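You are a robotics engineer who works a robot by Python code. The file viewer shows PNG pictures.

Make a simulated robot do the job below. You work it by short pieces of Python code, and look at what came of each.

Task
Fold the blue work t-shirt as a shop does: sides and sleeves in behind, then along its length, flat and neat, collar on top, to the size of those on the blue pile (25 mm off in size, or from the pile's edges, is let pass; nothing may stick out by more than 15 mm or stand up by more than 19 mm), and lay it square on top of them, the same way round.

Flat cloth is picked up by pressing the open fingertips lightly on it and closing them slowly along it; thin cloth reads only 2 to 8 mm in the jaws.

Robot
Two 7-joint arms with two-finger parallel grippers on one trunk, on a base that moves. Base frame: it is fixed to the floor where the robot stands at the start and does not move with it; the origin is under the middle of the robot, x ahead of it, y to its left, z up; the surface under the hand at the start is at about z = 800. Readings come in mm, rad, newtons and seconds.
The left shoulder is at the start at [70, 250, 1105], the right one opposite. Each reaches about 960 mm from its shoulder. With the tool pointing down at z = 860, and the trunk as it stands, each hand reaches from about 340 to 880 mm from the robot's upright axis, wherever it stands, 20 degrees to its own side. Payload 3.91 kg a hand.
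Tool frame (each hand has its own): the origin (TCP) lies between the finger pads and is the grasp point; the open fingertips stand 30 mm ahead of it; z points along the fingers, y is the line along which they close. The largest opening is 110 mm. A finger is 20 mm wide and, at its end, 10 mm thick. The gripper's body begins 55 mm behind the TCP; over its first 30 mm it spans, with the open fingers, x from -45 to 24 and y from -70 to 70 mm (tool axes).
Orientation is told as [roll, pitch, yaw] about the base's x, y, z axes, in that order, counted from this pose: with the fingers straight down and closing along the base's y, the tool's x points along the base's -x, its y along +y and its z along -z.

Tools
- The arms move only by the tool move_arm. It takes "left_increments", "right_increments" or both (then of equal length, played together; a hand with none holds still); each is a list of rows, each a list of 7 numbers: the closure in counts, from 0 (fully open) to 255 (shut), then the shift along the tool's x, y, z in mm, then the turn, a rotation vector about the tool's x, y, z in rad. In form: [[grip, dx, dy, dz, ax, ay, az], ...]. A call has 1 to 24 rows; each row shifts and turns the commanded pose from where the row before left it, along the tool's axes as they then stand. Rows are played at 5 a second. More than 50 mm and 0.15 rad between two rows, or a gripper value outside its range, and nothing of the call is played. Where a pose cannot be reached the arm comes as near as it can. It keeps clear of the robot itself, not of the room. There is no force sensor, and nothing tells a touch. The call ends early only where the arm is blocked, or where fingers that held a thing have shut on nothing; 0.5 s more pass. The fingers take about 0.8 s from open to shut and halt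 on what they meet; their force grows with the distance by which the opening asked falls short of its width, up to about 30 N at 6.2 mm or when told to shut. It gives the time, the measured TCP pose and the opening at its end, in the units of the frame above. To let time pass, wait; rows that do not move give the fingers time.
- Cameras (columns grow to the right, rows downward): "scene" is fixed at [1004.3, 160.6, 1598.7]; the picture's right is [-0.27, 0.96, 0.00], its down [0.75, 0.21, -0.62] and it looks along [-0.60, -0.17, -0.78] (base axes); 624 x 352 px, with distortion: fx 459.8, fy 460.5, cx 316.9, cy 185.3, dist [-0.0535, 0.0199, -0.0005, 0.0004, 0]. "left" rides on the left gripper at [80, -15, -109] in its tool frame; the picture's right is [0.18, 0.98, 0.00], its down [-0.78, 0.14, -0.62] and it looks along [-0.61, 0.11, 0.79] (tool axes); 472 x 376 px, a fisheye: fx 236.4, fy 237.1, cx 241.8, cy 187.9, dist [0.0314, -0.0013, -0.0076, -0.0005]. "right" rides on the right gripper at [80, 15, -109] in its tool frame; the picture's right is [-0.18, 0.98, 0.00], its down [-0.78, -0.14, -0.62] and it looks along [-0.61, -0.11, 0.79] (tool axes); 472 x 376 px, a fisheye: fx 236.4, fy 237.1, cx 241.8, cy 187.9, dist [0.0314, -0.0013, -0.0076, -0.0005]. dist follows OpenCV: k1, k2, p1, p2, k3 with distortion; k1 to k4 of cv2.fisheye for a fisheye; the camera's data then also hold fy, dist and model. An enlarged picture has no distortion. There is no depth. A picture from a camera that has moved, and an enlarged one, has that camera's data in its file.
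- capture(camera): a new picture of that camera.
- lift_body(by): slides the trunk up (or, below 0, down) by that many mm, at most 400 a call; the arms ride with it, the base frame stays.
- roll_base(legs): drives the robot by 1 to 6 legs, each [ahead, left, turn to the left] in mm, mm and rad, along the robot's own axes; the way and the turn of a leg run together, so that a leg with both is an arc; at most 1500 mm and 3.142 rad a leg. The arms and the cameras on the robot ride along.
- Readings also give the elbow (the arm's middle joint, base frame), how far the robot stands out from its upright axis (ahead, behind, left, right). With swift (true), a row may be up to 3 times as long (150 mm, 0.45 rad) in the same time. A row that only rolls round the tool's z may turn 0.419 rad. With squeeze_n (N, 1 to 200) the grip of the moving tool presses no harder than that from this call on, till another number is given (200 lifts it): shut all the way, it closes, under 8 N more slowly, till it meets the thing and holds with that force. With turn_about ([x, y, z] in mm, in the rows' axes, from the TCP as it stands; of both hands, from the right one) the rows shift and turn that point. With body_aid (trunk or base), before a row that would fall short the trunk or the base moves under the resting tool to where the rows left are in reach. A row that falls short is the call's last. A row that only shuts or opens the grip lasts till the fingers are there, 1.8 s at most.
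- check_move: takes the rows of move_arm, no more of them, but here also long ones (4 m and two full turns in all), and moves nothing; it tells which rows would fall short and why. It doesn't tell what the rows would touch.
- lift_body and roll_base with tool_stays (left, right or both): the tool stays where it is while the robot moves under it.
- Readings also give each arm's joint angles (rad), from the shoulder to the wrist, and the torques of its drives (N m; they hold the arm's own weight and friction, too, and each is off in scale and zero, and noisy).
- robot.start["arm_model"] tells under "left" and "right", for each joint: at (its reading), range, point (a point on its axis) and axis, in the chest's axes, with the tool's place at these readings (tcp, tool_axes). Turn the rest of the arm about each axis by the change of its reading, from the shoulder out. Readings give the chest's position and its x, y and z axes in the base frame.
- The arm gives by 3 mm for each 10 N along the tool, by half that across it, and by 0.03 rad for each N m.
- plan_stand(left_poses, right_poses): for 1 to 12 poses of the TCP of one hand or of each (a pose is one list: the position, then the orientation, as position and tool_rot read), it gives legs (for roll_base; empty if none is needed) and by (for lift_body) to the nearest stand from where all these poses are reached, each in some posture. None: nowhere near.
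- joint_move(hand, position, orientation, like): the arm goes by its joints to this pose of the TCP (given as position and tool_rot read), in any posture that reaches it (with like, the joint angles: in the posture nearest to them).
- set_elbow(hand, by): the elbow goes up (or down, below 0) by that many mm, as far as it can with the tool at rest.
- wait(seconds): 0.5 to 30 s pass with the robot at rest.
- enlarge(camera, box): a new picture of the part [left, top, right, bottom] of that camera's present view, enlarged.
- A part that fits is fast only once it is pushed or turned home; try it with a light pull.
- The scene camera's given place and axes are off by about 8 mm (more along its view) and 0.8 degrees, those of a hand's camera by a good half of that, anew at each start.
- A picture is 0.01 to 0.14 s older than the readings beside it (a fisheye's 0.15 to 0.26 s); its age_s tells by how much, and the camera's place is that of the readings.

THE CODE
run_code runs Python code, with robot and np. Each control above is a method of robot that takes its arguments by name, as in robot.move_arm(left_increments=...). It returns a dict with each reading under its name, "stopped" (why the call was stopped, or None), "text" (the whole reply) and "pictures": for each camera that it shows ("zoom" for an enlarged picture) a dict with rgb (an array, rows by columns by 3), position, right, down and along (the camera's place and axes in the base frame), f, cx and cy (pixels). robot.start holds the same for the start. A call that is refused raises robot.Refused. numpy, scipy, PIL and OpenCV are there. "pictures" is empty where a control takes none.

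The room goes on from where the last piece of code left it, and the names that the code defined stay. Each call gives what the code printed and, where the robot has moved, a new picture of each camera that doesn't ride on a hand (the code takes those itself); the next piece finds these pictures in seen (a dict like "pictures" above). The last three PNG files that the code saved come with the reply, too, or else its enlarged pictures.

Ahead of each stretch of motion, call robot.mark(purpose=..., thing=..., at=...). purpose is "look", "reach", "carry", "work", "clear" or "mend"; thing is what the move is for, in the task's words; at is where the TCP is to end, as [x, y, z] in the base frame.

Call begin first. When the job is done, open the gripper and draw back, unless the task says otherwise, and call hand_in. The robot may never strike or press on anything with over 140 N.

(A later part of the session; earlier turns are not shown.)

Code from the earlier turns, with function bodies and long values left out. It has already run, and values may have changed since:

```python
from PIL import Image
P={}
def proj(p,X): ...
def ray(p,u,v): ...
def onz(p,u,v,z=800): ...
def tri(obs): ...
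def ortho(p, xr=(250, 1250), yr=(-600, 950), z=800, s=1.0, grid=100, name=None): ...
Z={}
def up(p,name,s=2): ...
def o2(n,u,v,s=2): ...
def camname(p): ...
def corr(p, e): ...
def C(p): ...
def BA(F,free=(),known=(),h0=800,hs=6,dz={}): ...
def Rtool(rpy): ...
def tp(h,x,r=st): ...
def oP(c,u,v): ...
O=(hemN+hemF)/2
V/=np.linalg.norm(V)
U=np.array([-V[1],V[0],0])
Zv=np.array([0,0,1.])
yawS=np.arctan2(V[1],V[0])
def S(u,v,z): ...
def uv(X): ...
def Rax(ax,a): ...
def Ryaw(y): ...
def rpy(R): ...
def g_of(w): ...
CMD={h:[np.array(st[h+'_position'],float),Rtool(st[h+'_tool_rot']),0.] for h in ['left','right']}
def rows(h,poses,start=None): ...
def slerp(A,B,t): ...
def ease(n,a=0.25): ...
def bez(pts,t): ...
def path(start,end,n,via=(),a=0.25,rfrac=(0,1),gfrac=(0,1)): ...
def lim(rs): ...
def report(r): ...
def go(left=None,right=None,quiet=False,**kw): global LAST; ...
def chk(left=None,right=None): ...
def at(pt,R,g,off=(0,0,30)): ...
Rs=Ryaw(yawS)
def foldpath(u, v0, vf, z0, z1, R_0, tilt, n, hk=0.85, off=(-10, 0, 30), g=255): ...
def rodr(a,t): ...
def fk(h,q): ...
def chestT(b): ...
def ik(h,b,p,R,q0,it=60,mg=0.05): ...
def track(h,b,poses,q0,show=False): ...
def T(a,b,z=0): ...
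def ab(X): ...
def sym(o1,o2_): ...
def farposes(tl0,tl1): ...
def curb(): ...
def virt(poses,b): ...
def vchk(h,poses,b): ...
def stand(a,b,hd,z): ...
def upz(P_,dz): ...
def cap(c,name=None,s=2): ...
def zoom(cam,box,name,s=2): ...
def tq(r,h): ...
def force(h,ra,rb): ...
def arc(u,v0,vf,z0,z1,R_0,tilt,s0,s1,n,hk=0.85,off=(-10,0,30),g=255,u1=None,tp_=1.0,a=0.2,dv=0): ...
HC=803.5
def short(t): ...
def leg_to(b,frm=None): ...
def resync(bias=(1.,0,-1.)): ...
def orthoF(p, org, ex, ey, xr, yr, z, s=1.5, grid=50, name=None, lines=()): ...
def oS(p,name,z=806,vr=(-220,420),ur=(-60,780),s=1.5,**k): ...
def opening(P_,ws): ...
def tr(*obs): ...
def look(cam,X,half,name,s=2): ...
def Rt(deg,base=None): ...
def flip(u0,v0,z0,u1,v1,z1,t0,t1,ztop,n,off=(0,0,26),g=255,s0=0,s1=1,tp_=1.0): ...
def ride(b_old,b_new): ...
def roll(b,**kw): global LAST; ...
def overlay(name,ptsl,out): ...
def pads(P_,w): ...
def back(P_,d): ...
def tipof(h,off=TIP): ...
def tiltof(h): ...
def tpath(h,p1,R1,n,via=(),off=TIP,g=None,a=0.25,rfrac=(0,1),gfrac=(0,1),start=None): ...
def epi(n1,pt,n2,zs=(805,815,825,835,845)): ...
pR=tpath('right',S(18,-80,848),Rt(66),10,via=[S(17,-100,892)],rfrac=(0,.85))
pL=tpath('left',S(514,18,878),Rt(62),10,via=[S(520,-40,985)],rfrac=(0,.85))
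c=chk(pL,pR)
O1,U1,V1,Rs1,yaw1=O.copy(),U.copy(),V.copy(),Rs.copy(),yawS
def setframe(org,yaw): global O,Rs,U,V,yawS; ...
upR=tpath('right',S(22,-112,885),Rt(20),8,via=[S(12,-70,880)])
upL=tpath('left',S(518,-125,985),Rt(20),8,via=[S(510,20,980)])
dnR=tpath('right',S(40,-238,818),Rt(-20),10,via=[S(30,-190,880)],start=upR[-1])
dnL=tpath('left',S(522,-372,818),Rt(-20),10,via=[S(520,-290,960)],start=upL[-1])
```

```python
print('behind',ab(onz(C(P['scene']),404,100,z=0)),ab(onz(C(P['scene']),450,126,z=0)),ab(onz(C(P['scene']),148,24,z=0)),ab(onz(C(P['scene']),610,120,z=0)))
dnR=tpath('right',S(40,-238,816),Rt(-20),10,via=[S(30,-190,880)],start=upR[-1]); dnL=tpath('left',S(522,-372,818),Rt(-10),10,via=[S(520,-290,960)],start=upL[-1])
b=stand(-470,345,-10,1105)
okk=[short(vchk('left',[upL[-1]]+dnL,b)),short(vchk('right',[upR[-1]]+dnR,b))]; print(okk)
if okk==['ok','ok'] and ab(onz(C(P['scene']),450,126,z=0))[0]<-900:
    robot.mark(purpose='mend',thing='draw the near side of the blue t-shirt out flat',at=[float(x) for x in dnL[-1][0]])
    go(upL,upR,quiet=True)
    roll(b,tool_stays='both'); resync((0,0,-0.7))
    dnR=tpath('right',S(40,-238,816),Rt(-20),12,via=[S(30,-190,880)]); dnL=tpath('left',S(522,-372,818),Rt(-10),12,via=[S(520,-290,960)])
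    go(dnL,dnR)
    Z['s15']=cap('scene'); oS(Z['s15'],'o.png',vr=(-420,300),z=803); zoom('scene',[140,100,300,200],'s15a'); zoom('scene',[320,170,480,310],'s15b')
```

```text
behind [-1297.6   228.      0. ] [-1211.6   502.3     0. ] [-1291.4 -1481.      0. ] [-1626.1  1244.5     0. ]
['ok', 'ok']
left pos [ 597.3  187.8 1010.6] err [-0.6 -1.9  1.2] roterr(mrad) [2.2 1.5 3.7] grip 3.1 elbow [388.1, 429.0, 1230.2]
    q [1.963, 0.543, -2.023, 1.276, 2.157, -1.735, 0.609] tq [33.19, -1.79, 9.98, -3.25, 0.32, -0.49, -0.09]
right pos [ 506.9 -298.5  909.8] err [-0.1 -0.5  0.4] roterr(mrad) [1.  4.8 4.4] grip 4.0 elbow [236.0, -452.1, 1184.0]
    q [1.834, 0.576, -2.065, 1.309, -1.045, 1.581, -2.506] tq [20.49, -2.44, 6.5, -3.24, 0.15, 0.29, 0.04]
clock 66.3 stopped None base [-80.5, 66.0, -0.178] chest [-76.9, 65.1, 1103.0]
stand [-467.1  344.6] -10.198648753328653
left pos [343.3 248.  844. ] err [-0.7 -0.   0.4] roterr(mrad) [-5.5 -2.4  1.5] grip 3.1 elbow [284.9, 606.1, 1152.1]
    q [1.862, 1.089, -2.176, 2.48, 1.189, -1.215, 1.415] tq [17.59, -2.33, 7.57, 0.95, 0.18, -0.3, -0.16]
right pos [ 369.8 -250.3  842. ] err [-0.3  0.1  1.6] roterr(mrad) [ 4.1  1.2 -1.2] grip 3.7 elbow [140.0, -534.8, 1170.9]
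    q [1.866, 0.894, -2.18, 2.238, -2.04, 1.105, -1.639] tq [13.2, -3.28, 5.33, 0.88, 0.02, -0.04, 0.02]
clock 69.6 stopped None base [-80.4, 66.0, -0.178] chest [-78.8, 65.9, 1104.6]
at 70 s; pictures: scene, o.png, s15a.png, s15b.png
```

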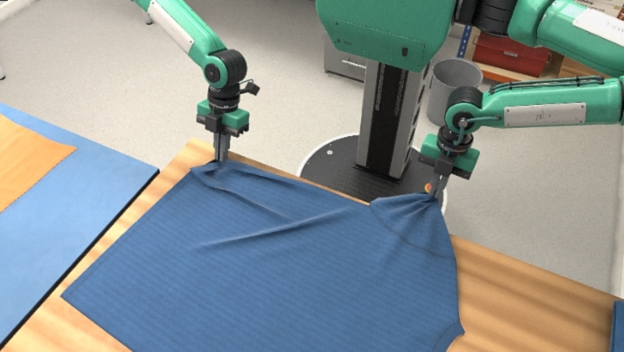

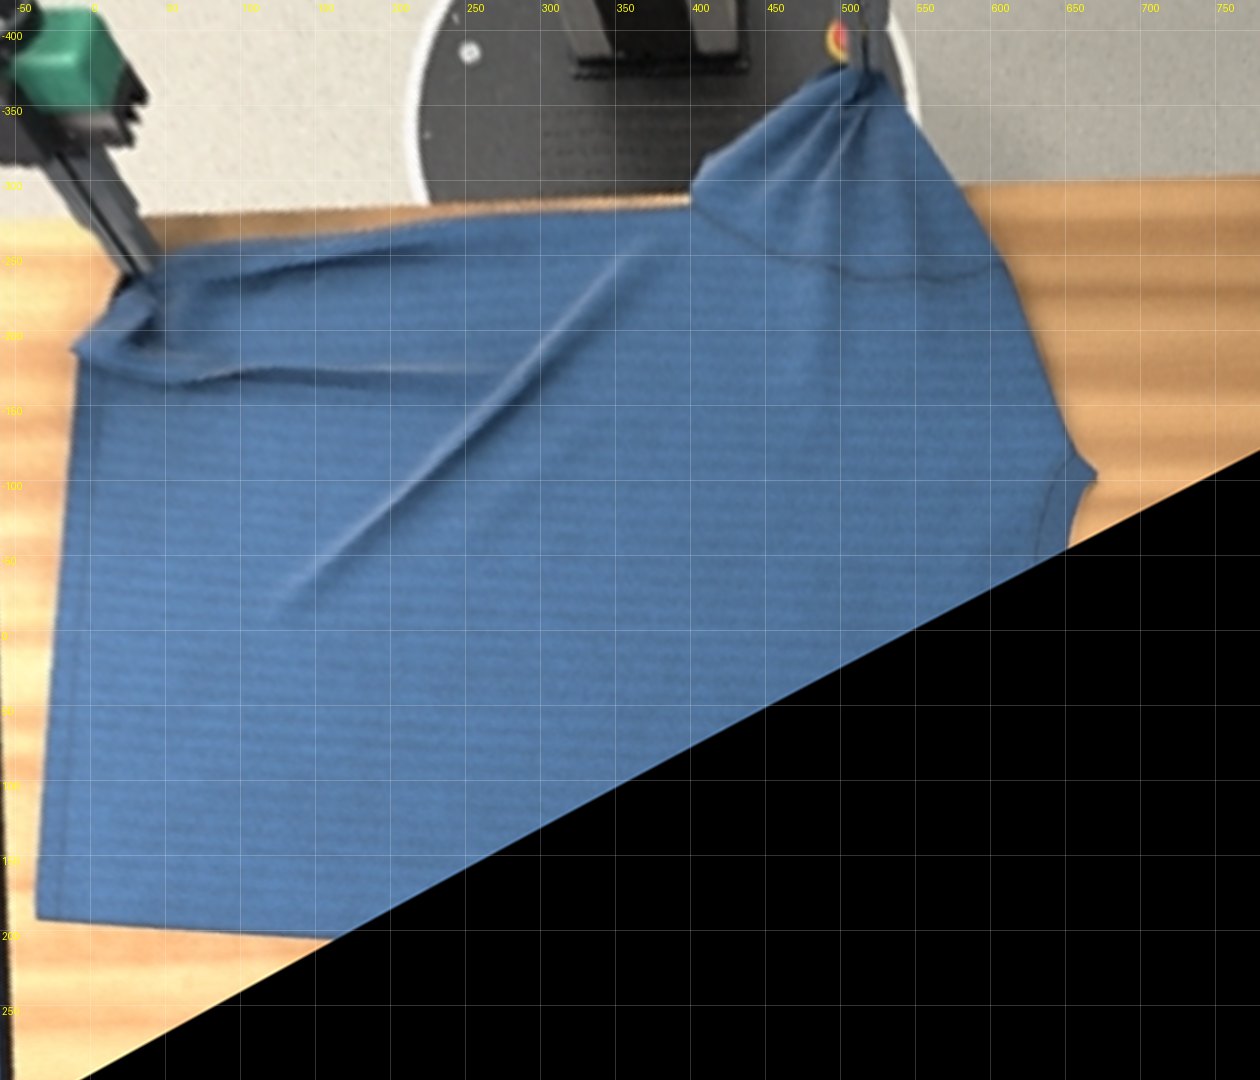

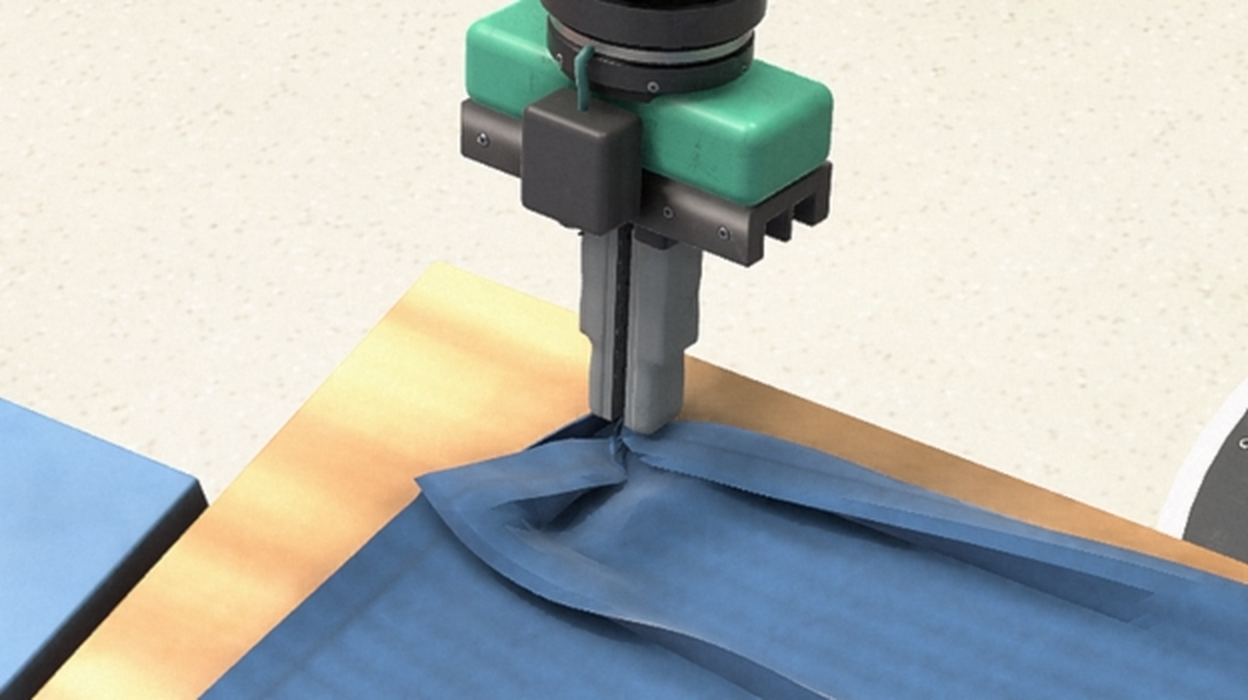

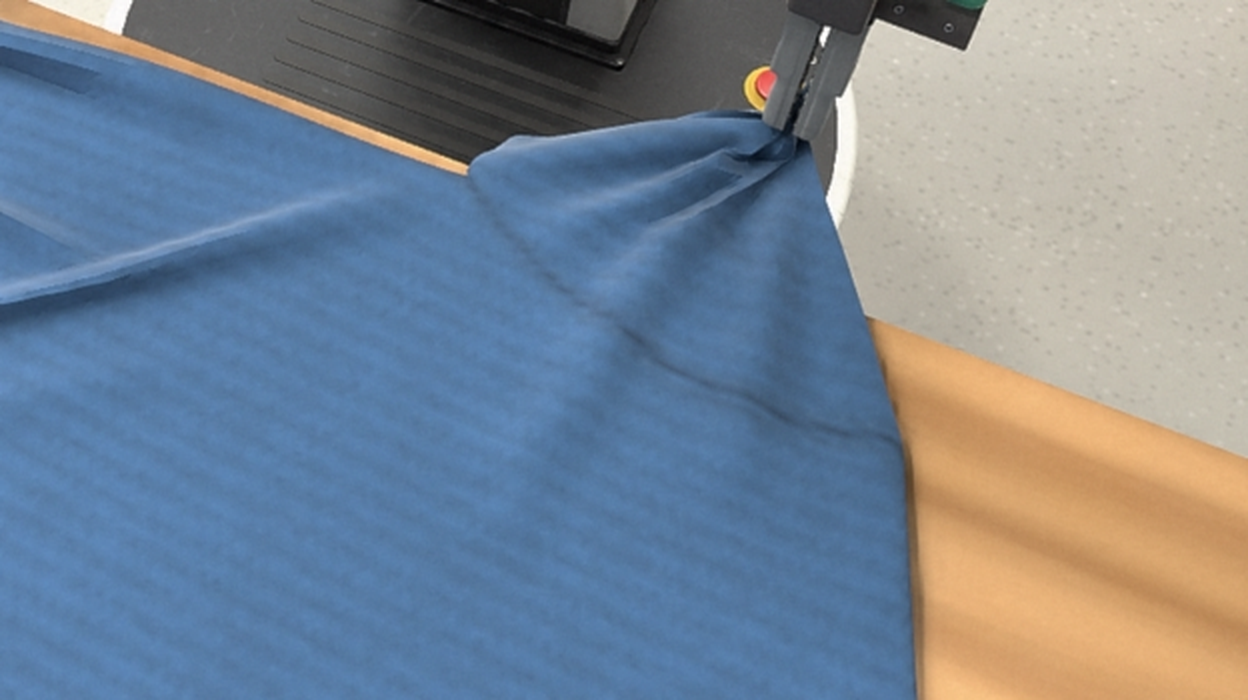

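```python
pR=tpath('right',S(34,-303,814),Rt(-25),7)
c=chk(None,pR)
if 'every row' in c['text']:
    go(None,pR)
    Z['s16']=cap('scene'); oS(Z['s16'],'o.png',vr=(-420,300),z=803); zoom('scene',[150,100,310,200],'s16a'); zoom('right',[130,40,350,240],'r16')
```

```text
every row is in reach
left pos [343.5 248.  844.2] err [-0.5 -0.   0.6] roterr(mrad) [-5.1 -0.4 -0.5] grip 3.1 elbow [284.1, 606.9, 1150.8]
    q [1.868, 1.089, -2.175, 2.482, 1.197, -1.218, 1.41] tq [16.79, -2.5, 7.45, 0.87, 0.01, -0.25, -0.07]
right pos [ 302.7 -241.4  838.5] err [-0.6  0.9  0.9] roterr(mrad) [-3.9 -0.9 -2.3] grip 3.7 elbow [112.0, -553.0, 1140.8]
    q [1.78, 0.988, -2.155, 2.464, -2.292, 1.241, -1.466] tq [11.64, -2.23, 4.91, 2.12, -0.17, 0.12, 0.1]
clock 71.9 stopped None base [-80.4, 66.0, -0.178] chest [-79.1, 65.7, 1103.1]
at 72 s; pictures: scene, o.png, s16a.png, r16.png
```

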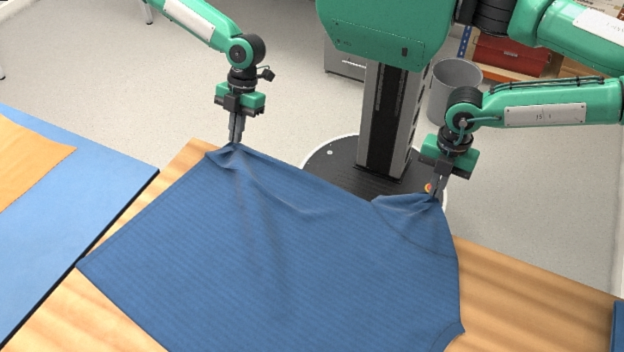

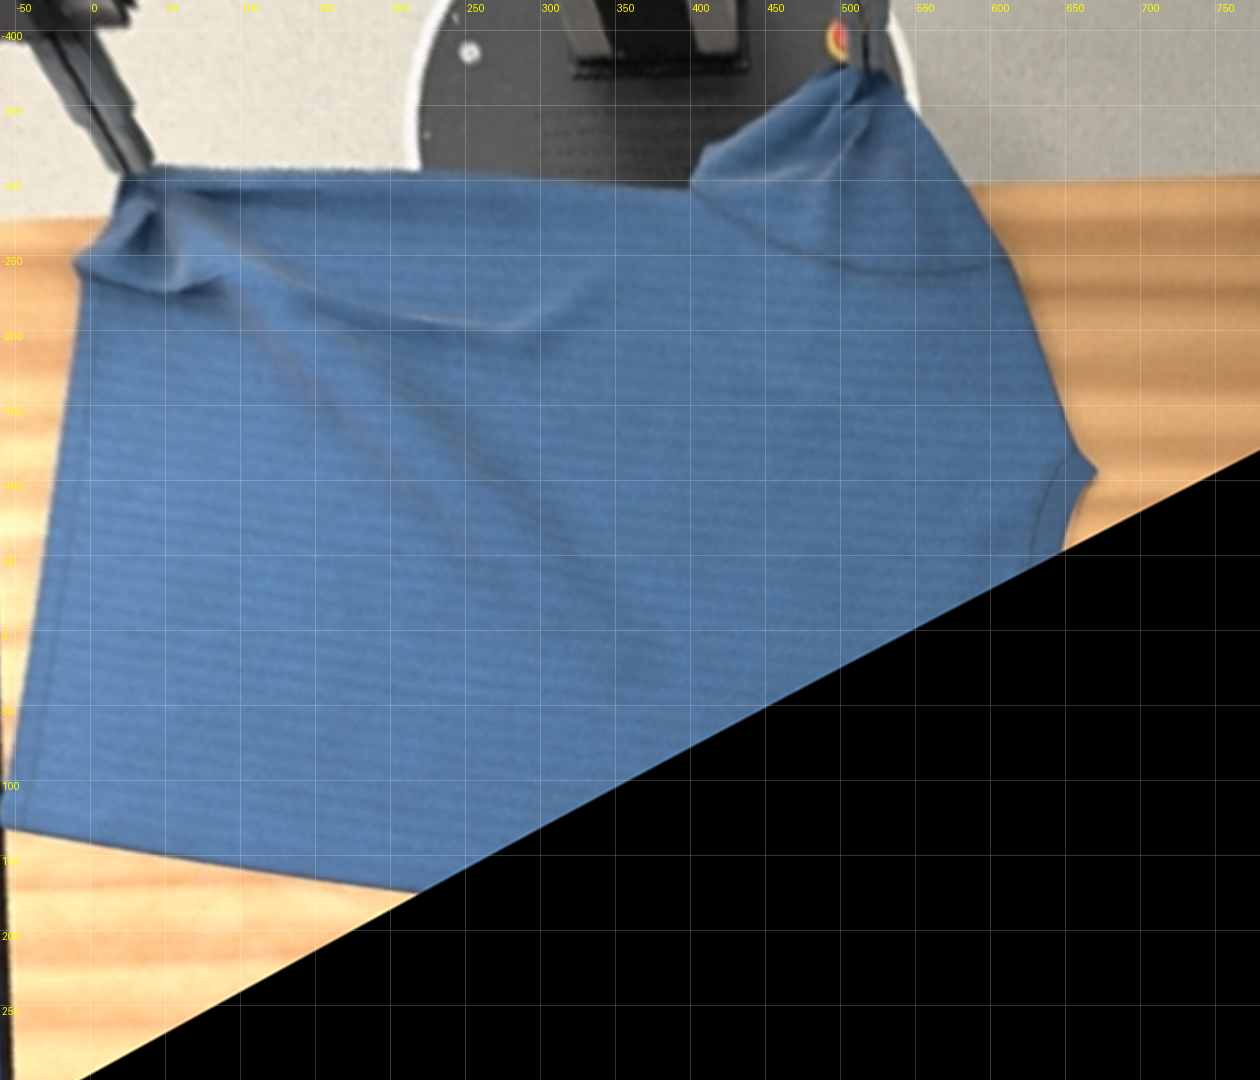

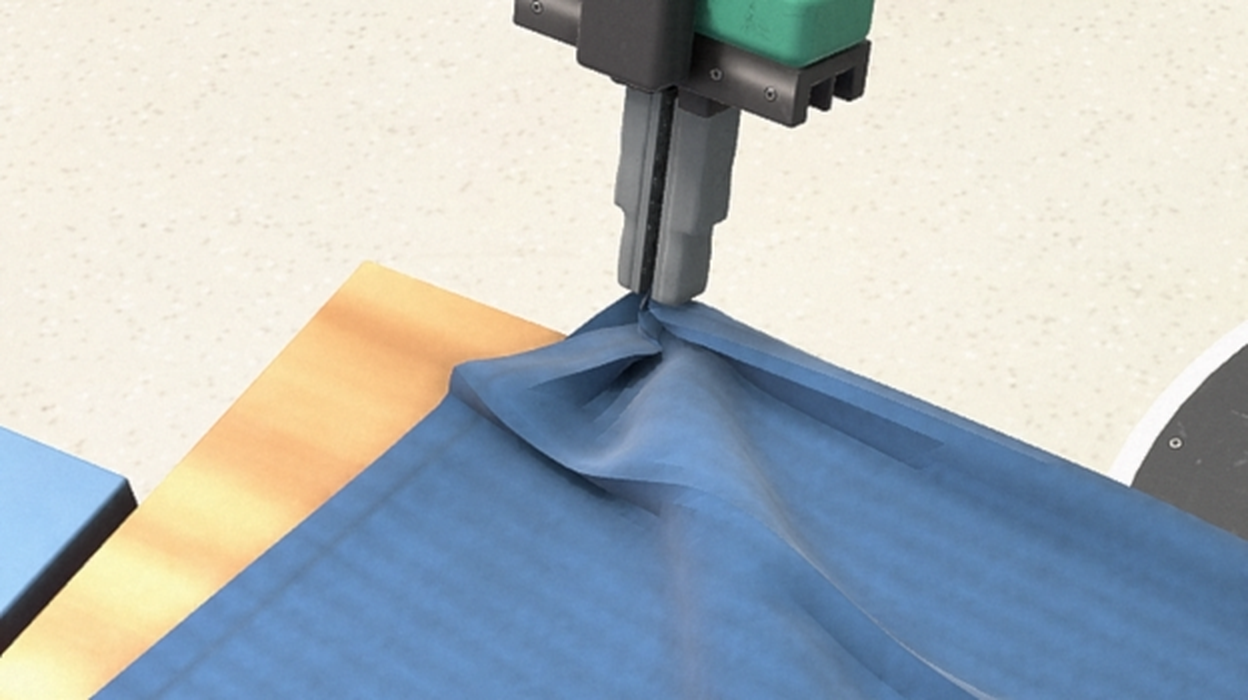

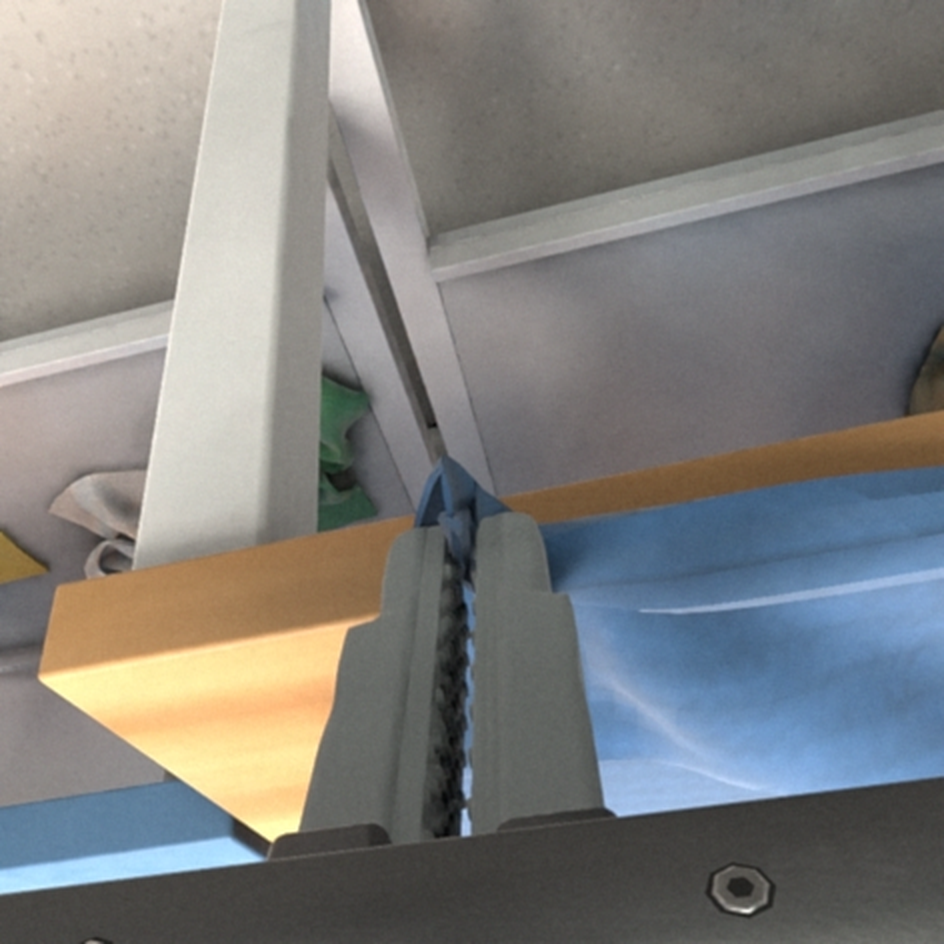

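```python
robot.mark(purpose='mend',thing='hem corner of the blue t-shirt',at=[float(x) for x in S(34,-360,850)])
e=CMD['right']; pR=opening(e,[16,32,50]); pR+=tpath('right',S(34,-345,850),Rt(-25),5,start=pR[-1],via=[S(34,-310,845)])
c=chk(None,pR)
if 'every row' in c['text']:
    go(None,pR)
    Z['s17']=cap('scene'); oS(Z['s17'],'o.png',vr=(-420,300),z=803); zoom('scene',[150,100,310,200],'s17a'); zoom('right',[100,30,380,260],'r17')
```

```text
right hand would fall short: row 6, 7, 8 (row 6: joint 4 at its end (1 is at the shoulder); short by 9.0 mm and 0.0 rad; the last pose is in reach with the trunk moved by 100.0 mm; with body_aid the robot looks for a place from which the rows are in reach)
at 72 s; pictures: scene
```

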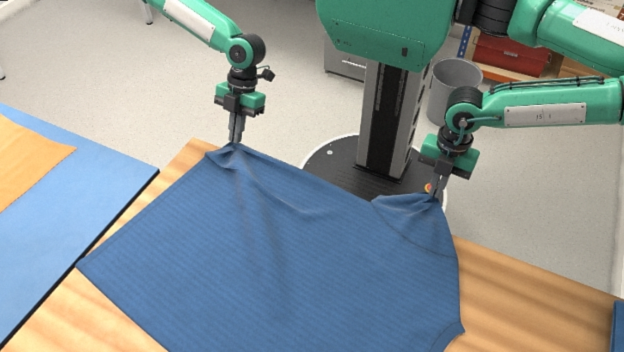

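```python
e=CMD['right']; pR=opening(e,[16,32,50]); pR+=tpath('right',S(30,-312,862),Rt(-15),5,start=pR[-1])
c=chk(None,pR)
if 'every row' in c['text']:
    go(None,pR)
    Z['s17']=cap('scene'); oS(Z['s17'],'o.png',vr=(-420,300),z=803); zoom('scene',[150,100,310,200],'s17a'); zoom('right',[100,30,380,260],'r17')
```

```text
every row is in reach
left pos [343.5 248.  844.1] err [-0.5 -0.   0.5] roterr(mrad) [-5.1 -0.4 -0.5] grip 3.1 elbow [284.1, 606.9, 1150.8]
    q [1.868, 1.089, -2.175, 2.48, 1.197, -1.218, 1.41] tq [17.63, -2.58, 7.65, 0.71, 0.06, -0.22, -0.13]
right pos [ 297.3 -244.   888.5] err [-0.5  1.2  1.4] roterr(mrad) [-4.  -0.4 -1.7] grip 49.7 elbow [94.1, -555.9, 1171.9]
    q [1.922, 1.018, -2.072, 2.428, -1.876, 1.271, -1.663] tq [11.07, -4.9, 5.2, 0.36, -0.25, 0.06, 0.12]
clock 74.4 stopped None base [-80.4, 66.0, -0.178] chest [-79.1, 65.8, 1103.1]
at 74 s; pictures: scene, o.png, s17a.png, r17.png
```

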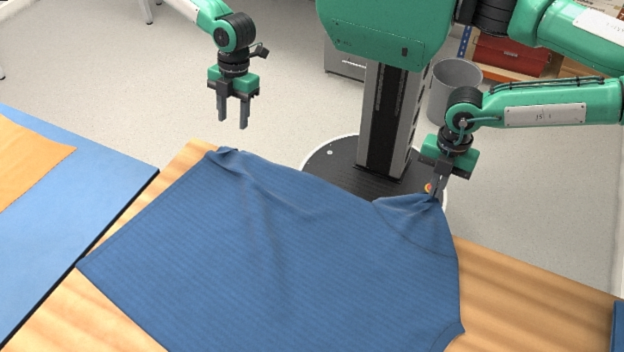

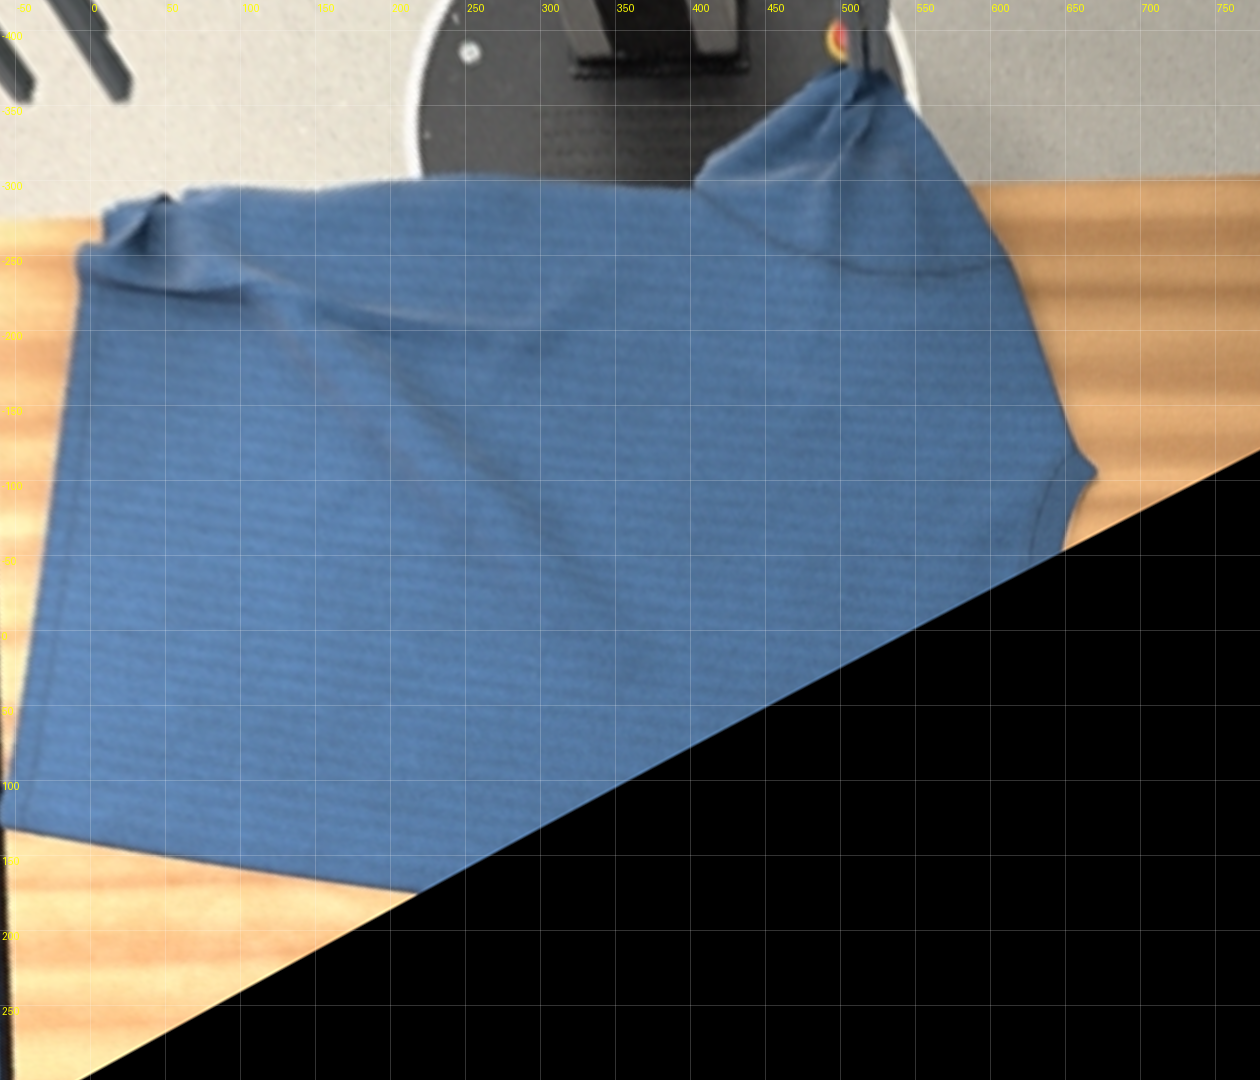

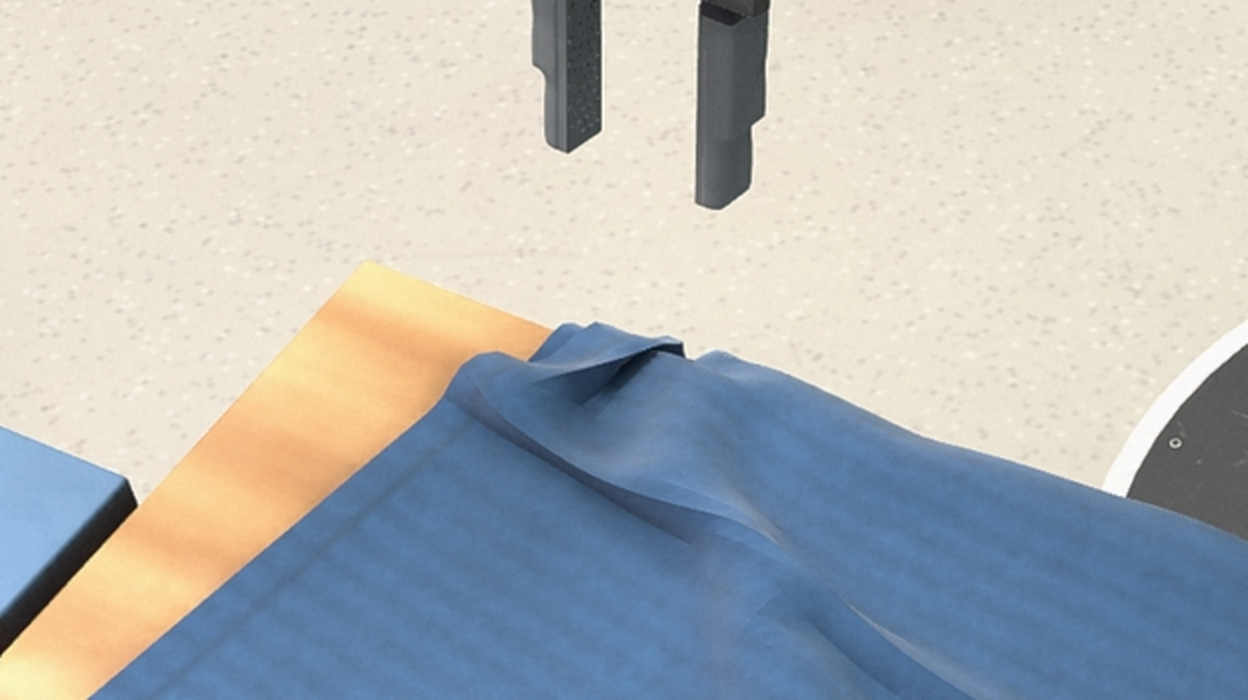

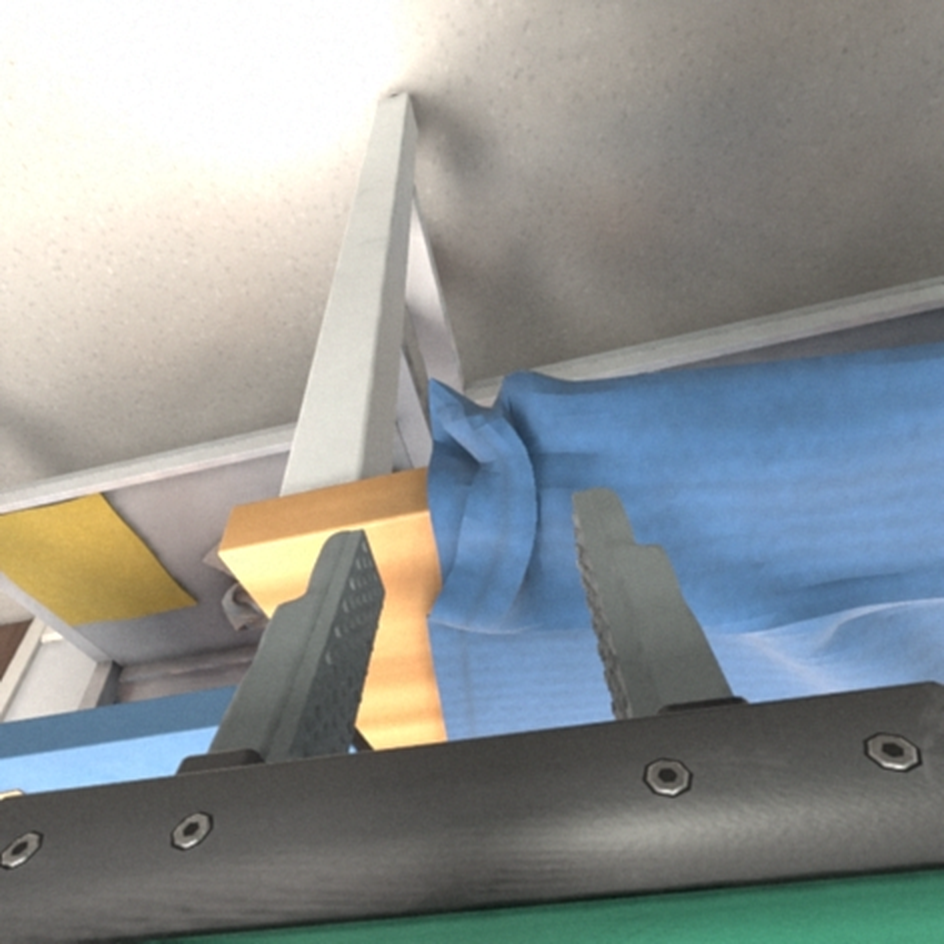

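```python
zoom('right',[205,105,295,195],'r17b'); cap('left','l17'); zoom('left',[0,60,140,200],'l17b')
```

```text
at 74 s; pictures: r17b.png, l17.png, l17b.png
```

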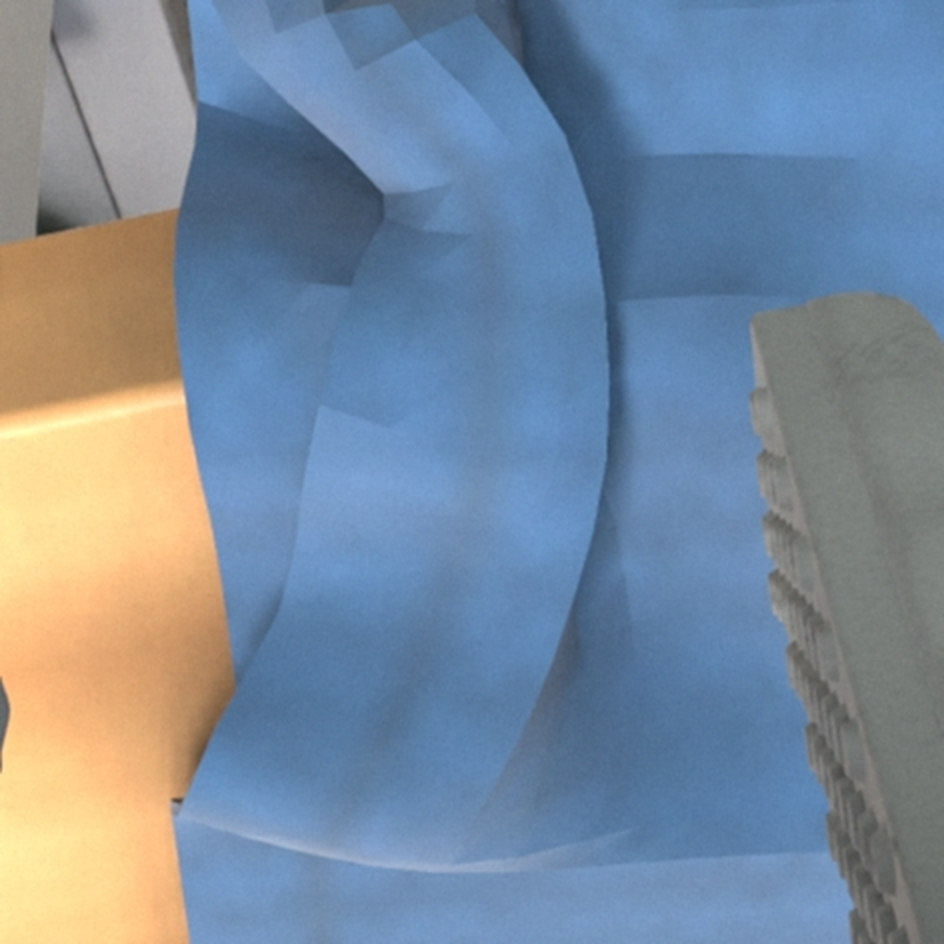

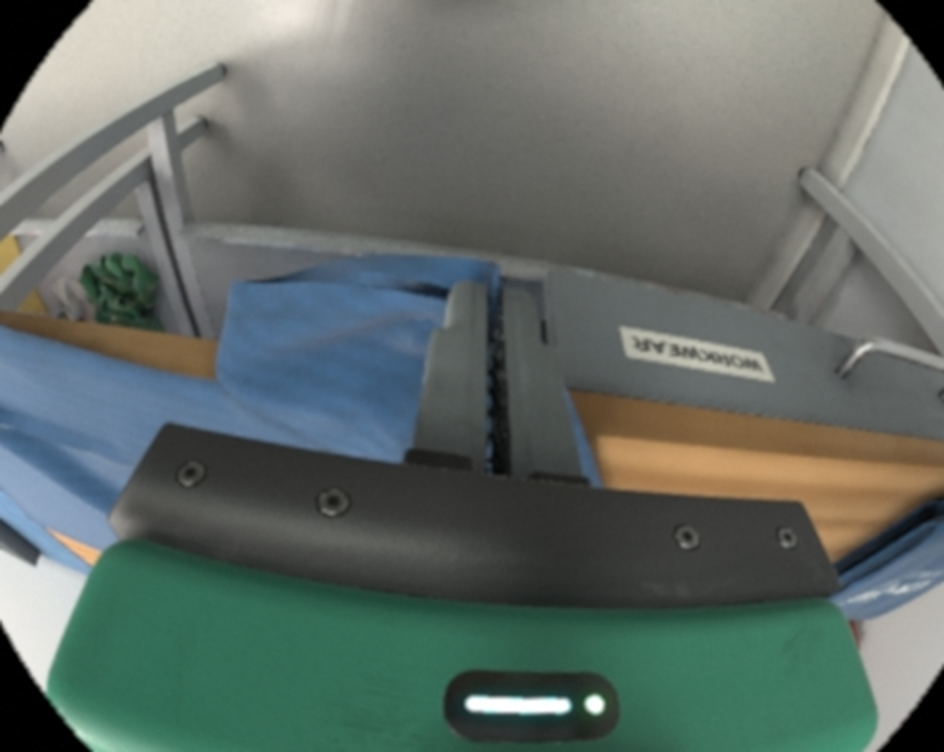

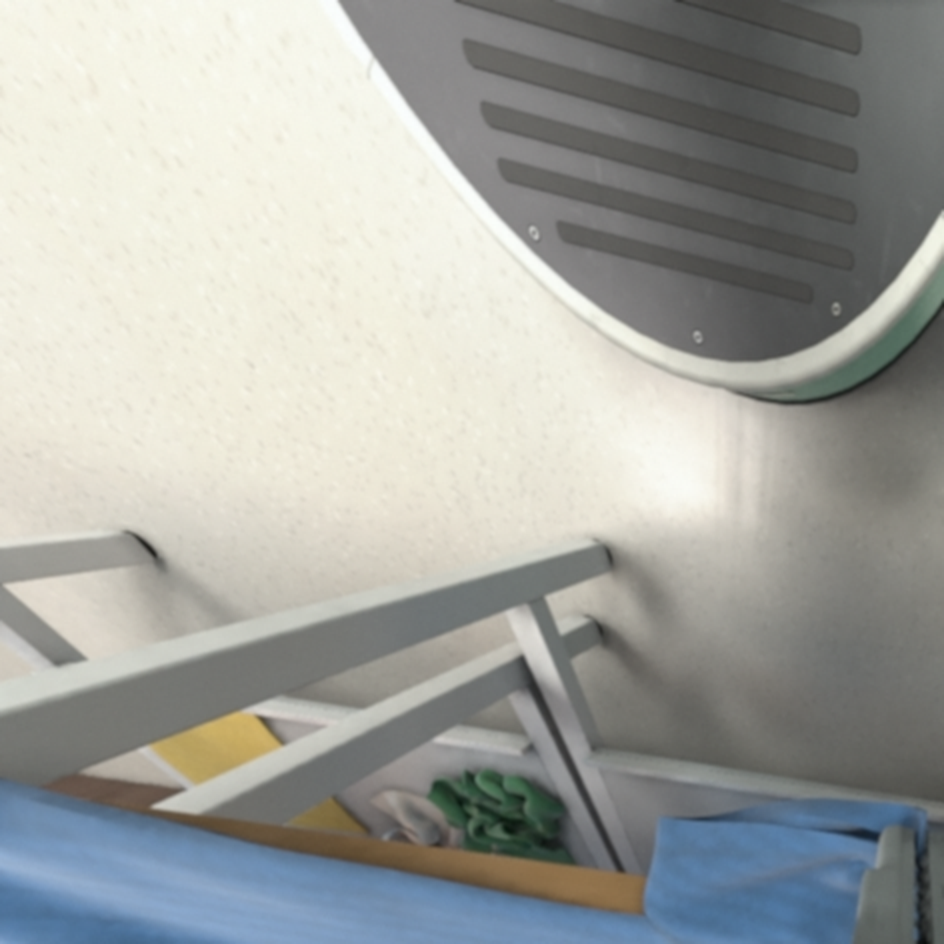

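```python
CR=(10,0,30)
Rd=Rt(-38)
d0=at(S(-2,92,HC+3),Rd,g_of(50),CR)
pR=tpath('right',S(-2,92,HC+4),Rd,16,via=[S(20,-150,900),S(0,85,880)],off=CR)
dr=tpath('right',S(43,170,HC),Rax(Zv,np.radians(6))@Rd,8,off=CR,start=pR[-1])
print(lim(rows('right',pR)))
c=chk(None,pR+dr[-1:])
if 'every row' in c['text']:
    robot.mark(purpose='mend',thing='slide the hem end of the blue t-shirt back onto the table',at=[float(x) for x in dr[-1][0]])
    r0=go(None,pR)
    r=go(None,[upz(pR[-1],-4)]); print(force('right',r0,r))
```

```text
(np.float64(32.7), np.float64(0.031))
every row is in reach
left pos [343.5 248.2 844.1] err [-0.5  0.2  0.5] roterr(mrad) [-5.1 -0.4 -0.5] grip 3.1 elbow [284.1, 606.9, 1150.8]
    q [1.868, 1.091, -2.175, 2.484, 1.196, -1.218, 1.412] tq [17.16, -2.89, 7.49, 0.56, 0.03, -0.23, -0.14]
right pos [ 682.3 -359.1  838.4] err [-0.1  0.9  1.1] roterr(mrad) [-1.5  0.5  1.2] grip 49.7 elbow [240.2, -460.0, 1118.0]
    q [1.641, 0.599, -2.012, 1.253, -1.963, 0.733, -2.161] tq [21.93, -1.07, 6.63, -2.24, -0.28, -0.3, 0.14]
clock 78.6 stopped None base [-80.4, 66.0, -0.178] chest [-77.9, 65.8, 1102.9]
left pos [343.5 248.2 844.2] err [-0.5  0.2  0.6] roterr(mrad) [-5.1 -0.4 -0.5] grip 3.1 elbow [284.1, 606.9, 1150.8]
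    q [1.868, 1.091, -2.175, 2.484, 1.196, -1.218, 1.412] tq [17.36, -2.94, 7.36, 0.68, 0.0, -0.19, -0.13]
right pos [ 682.3 -359.3  835.3] err [-0.1  0.7  2. ] roterr(mrad) [-1.1 -1.6  1.8] grip 49.7 elbow [239.9, -460.1, 1117.1]
    q [1.635, 0.597, -2.012, 1.25, -1.967, 0.73, -2.159] tq [20.13, -0.95, 6.07, -2.76, -0.27, -0.27, 0.09]
clock 79.1 stopped None base [-80.4, 66.0, -0.178] chest [-78.0, 65.8, 1103.0]
[-3.   0.2  3.2]
at 79 s; pictures: scene
```

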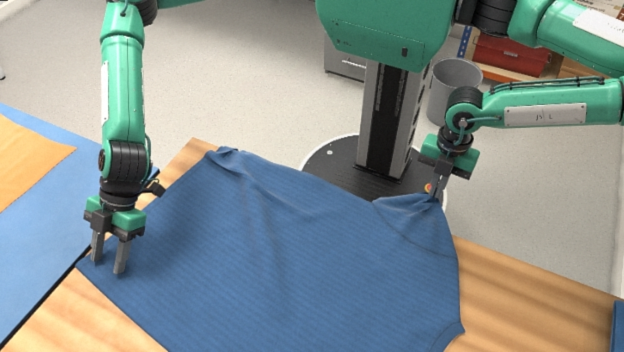

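```python
p0=upz(CMD['right'],-1)
dr=[p0]+tpath('right',S(43,170,HC-1.2),Rax(Zv,np.radians(6))@Rd,11,off=CR,start=p0)
r=go(None,dr); print(force('right',r0,r))
Z['s18']=cap('scene'); oS(Z['s18'],'o.png',vr=(-420,300),z=803); zoom('scene',[150,100,310,200],'s18a');
```

```text
left pos [343.5 248.5 844.1] err [-0.5  0.5  0.5] roterr(mrad) [-5.5 -2.4 -0.5] grip 3.1 elbow [284.1, 606.9, 1150.8]
    q [1.868, 1.091, -2.175, 2.484, 1.196, -1.218, 1.412] tq [17.49, -1.99, 7.43, 0.87, 0.02, -0.23, -0.15]
right pos [ 767.1 -332.1  834.7] err [-0.8  1.3  2.6] roterr(mrad) [-1.8  5.4 -4.2] grip 49.7 elbow [295.0, -381.2, 1080.9]
    q [1.529, 0.36, -1.894, 0.789, -1.684, 0.698, -2.616] tq [22.4, -0.44, 4.16, -2.18, -0.13, -0.4, 0.1]
clock 81.8 stopped None base [-80.4, 66.0, -0.18] chest [-78.1, 66.3, 1103.0]
[ 2.2  1.2 -0.3]
at 82 s; pictures: scene, o.png, s18a.png
```

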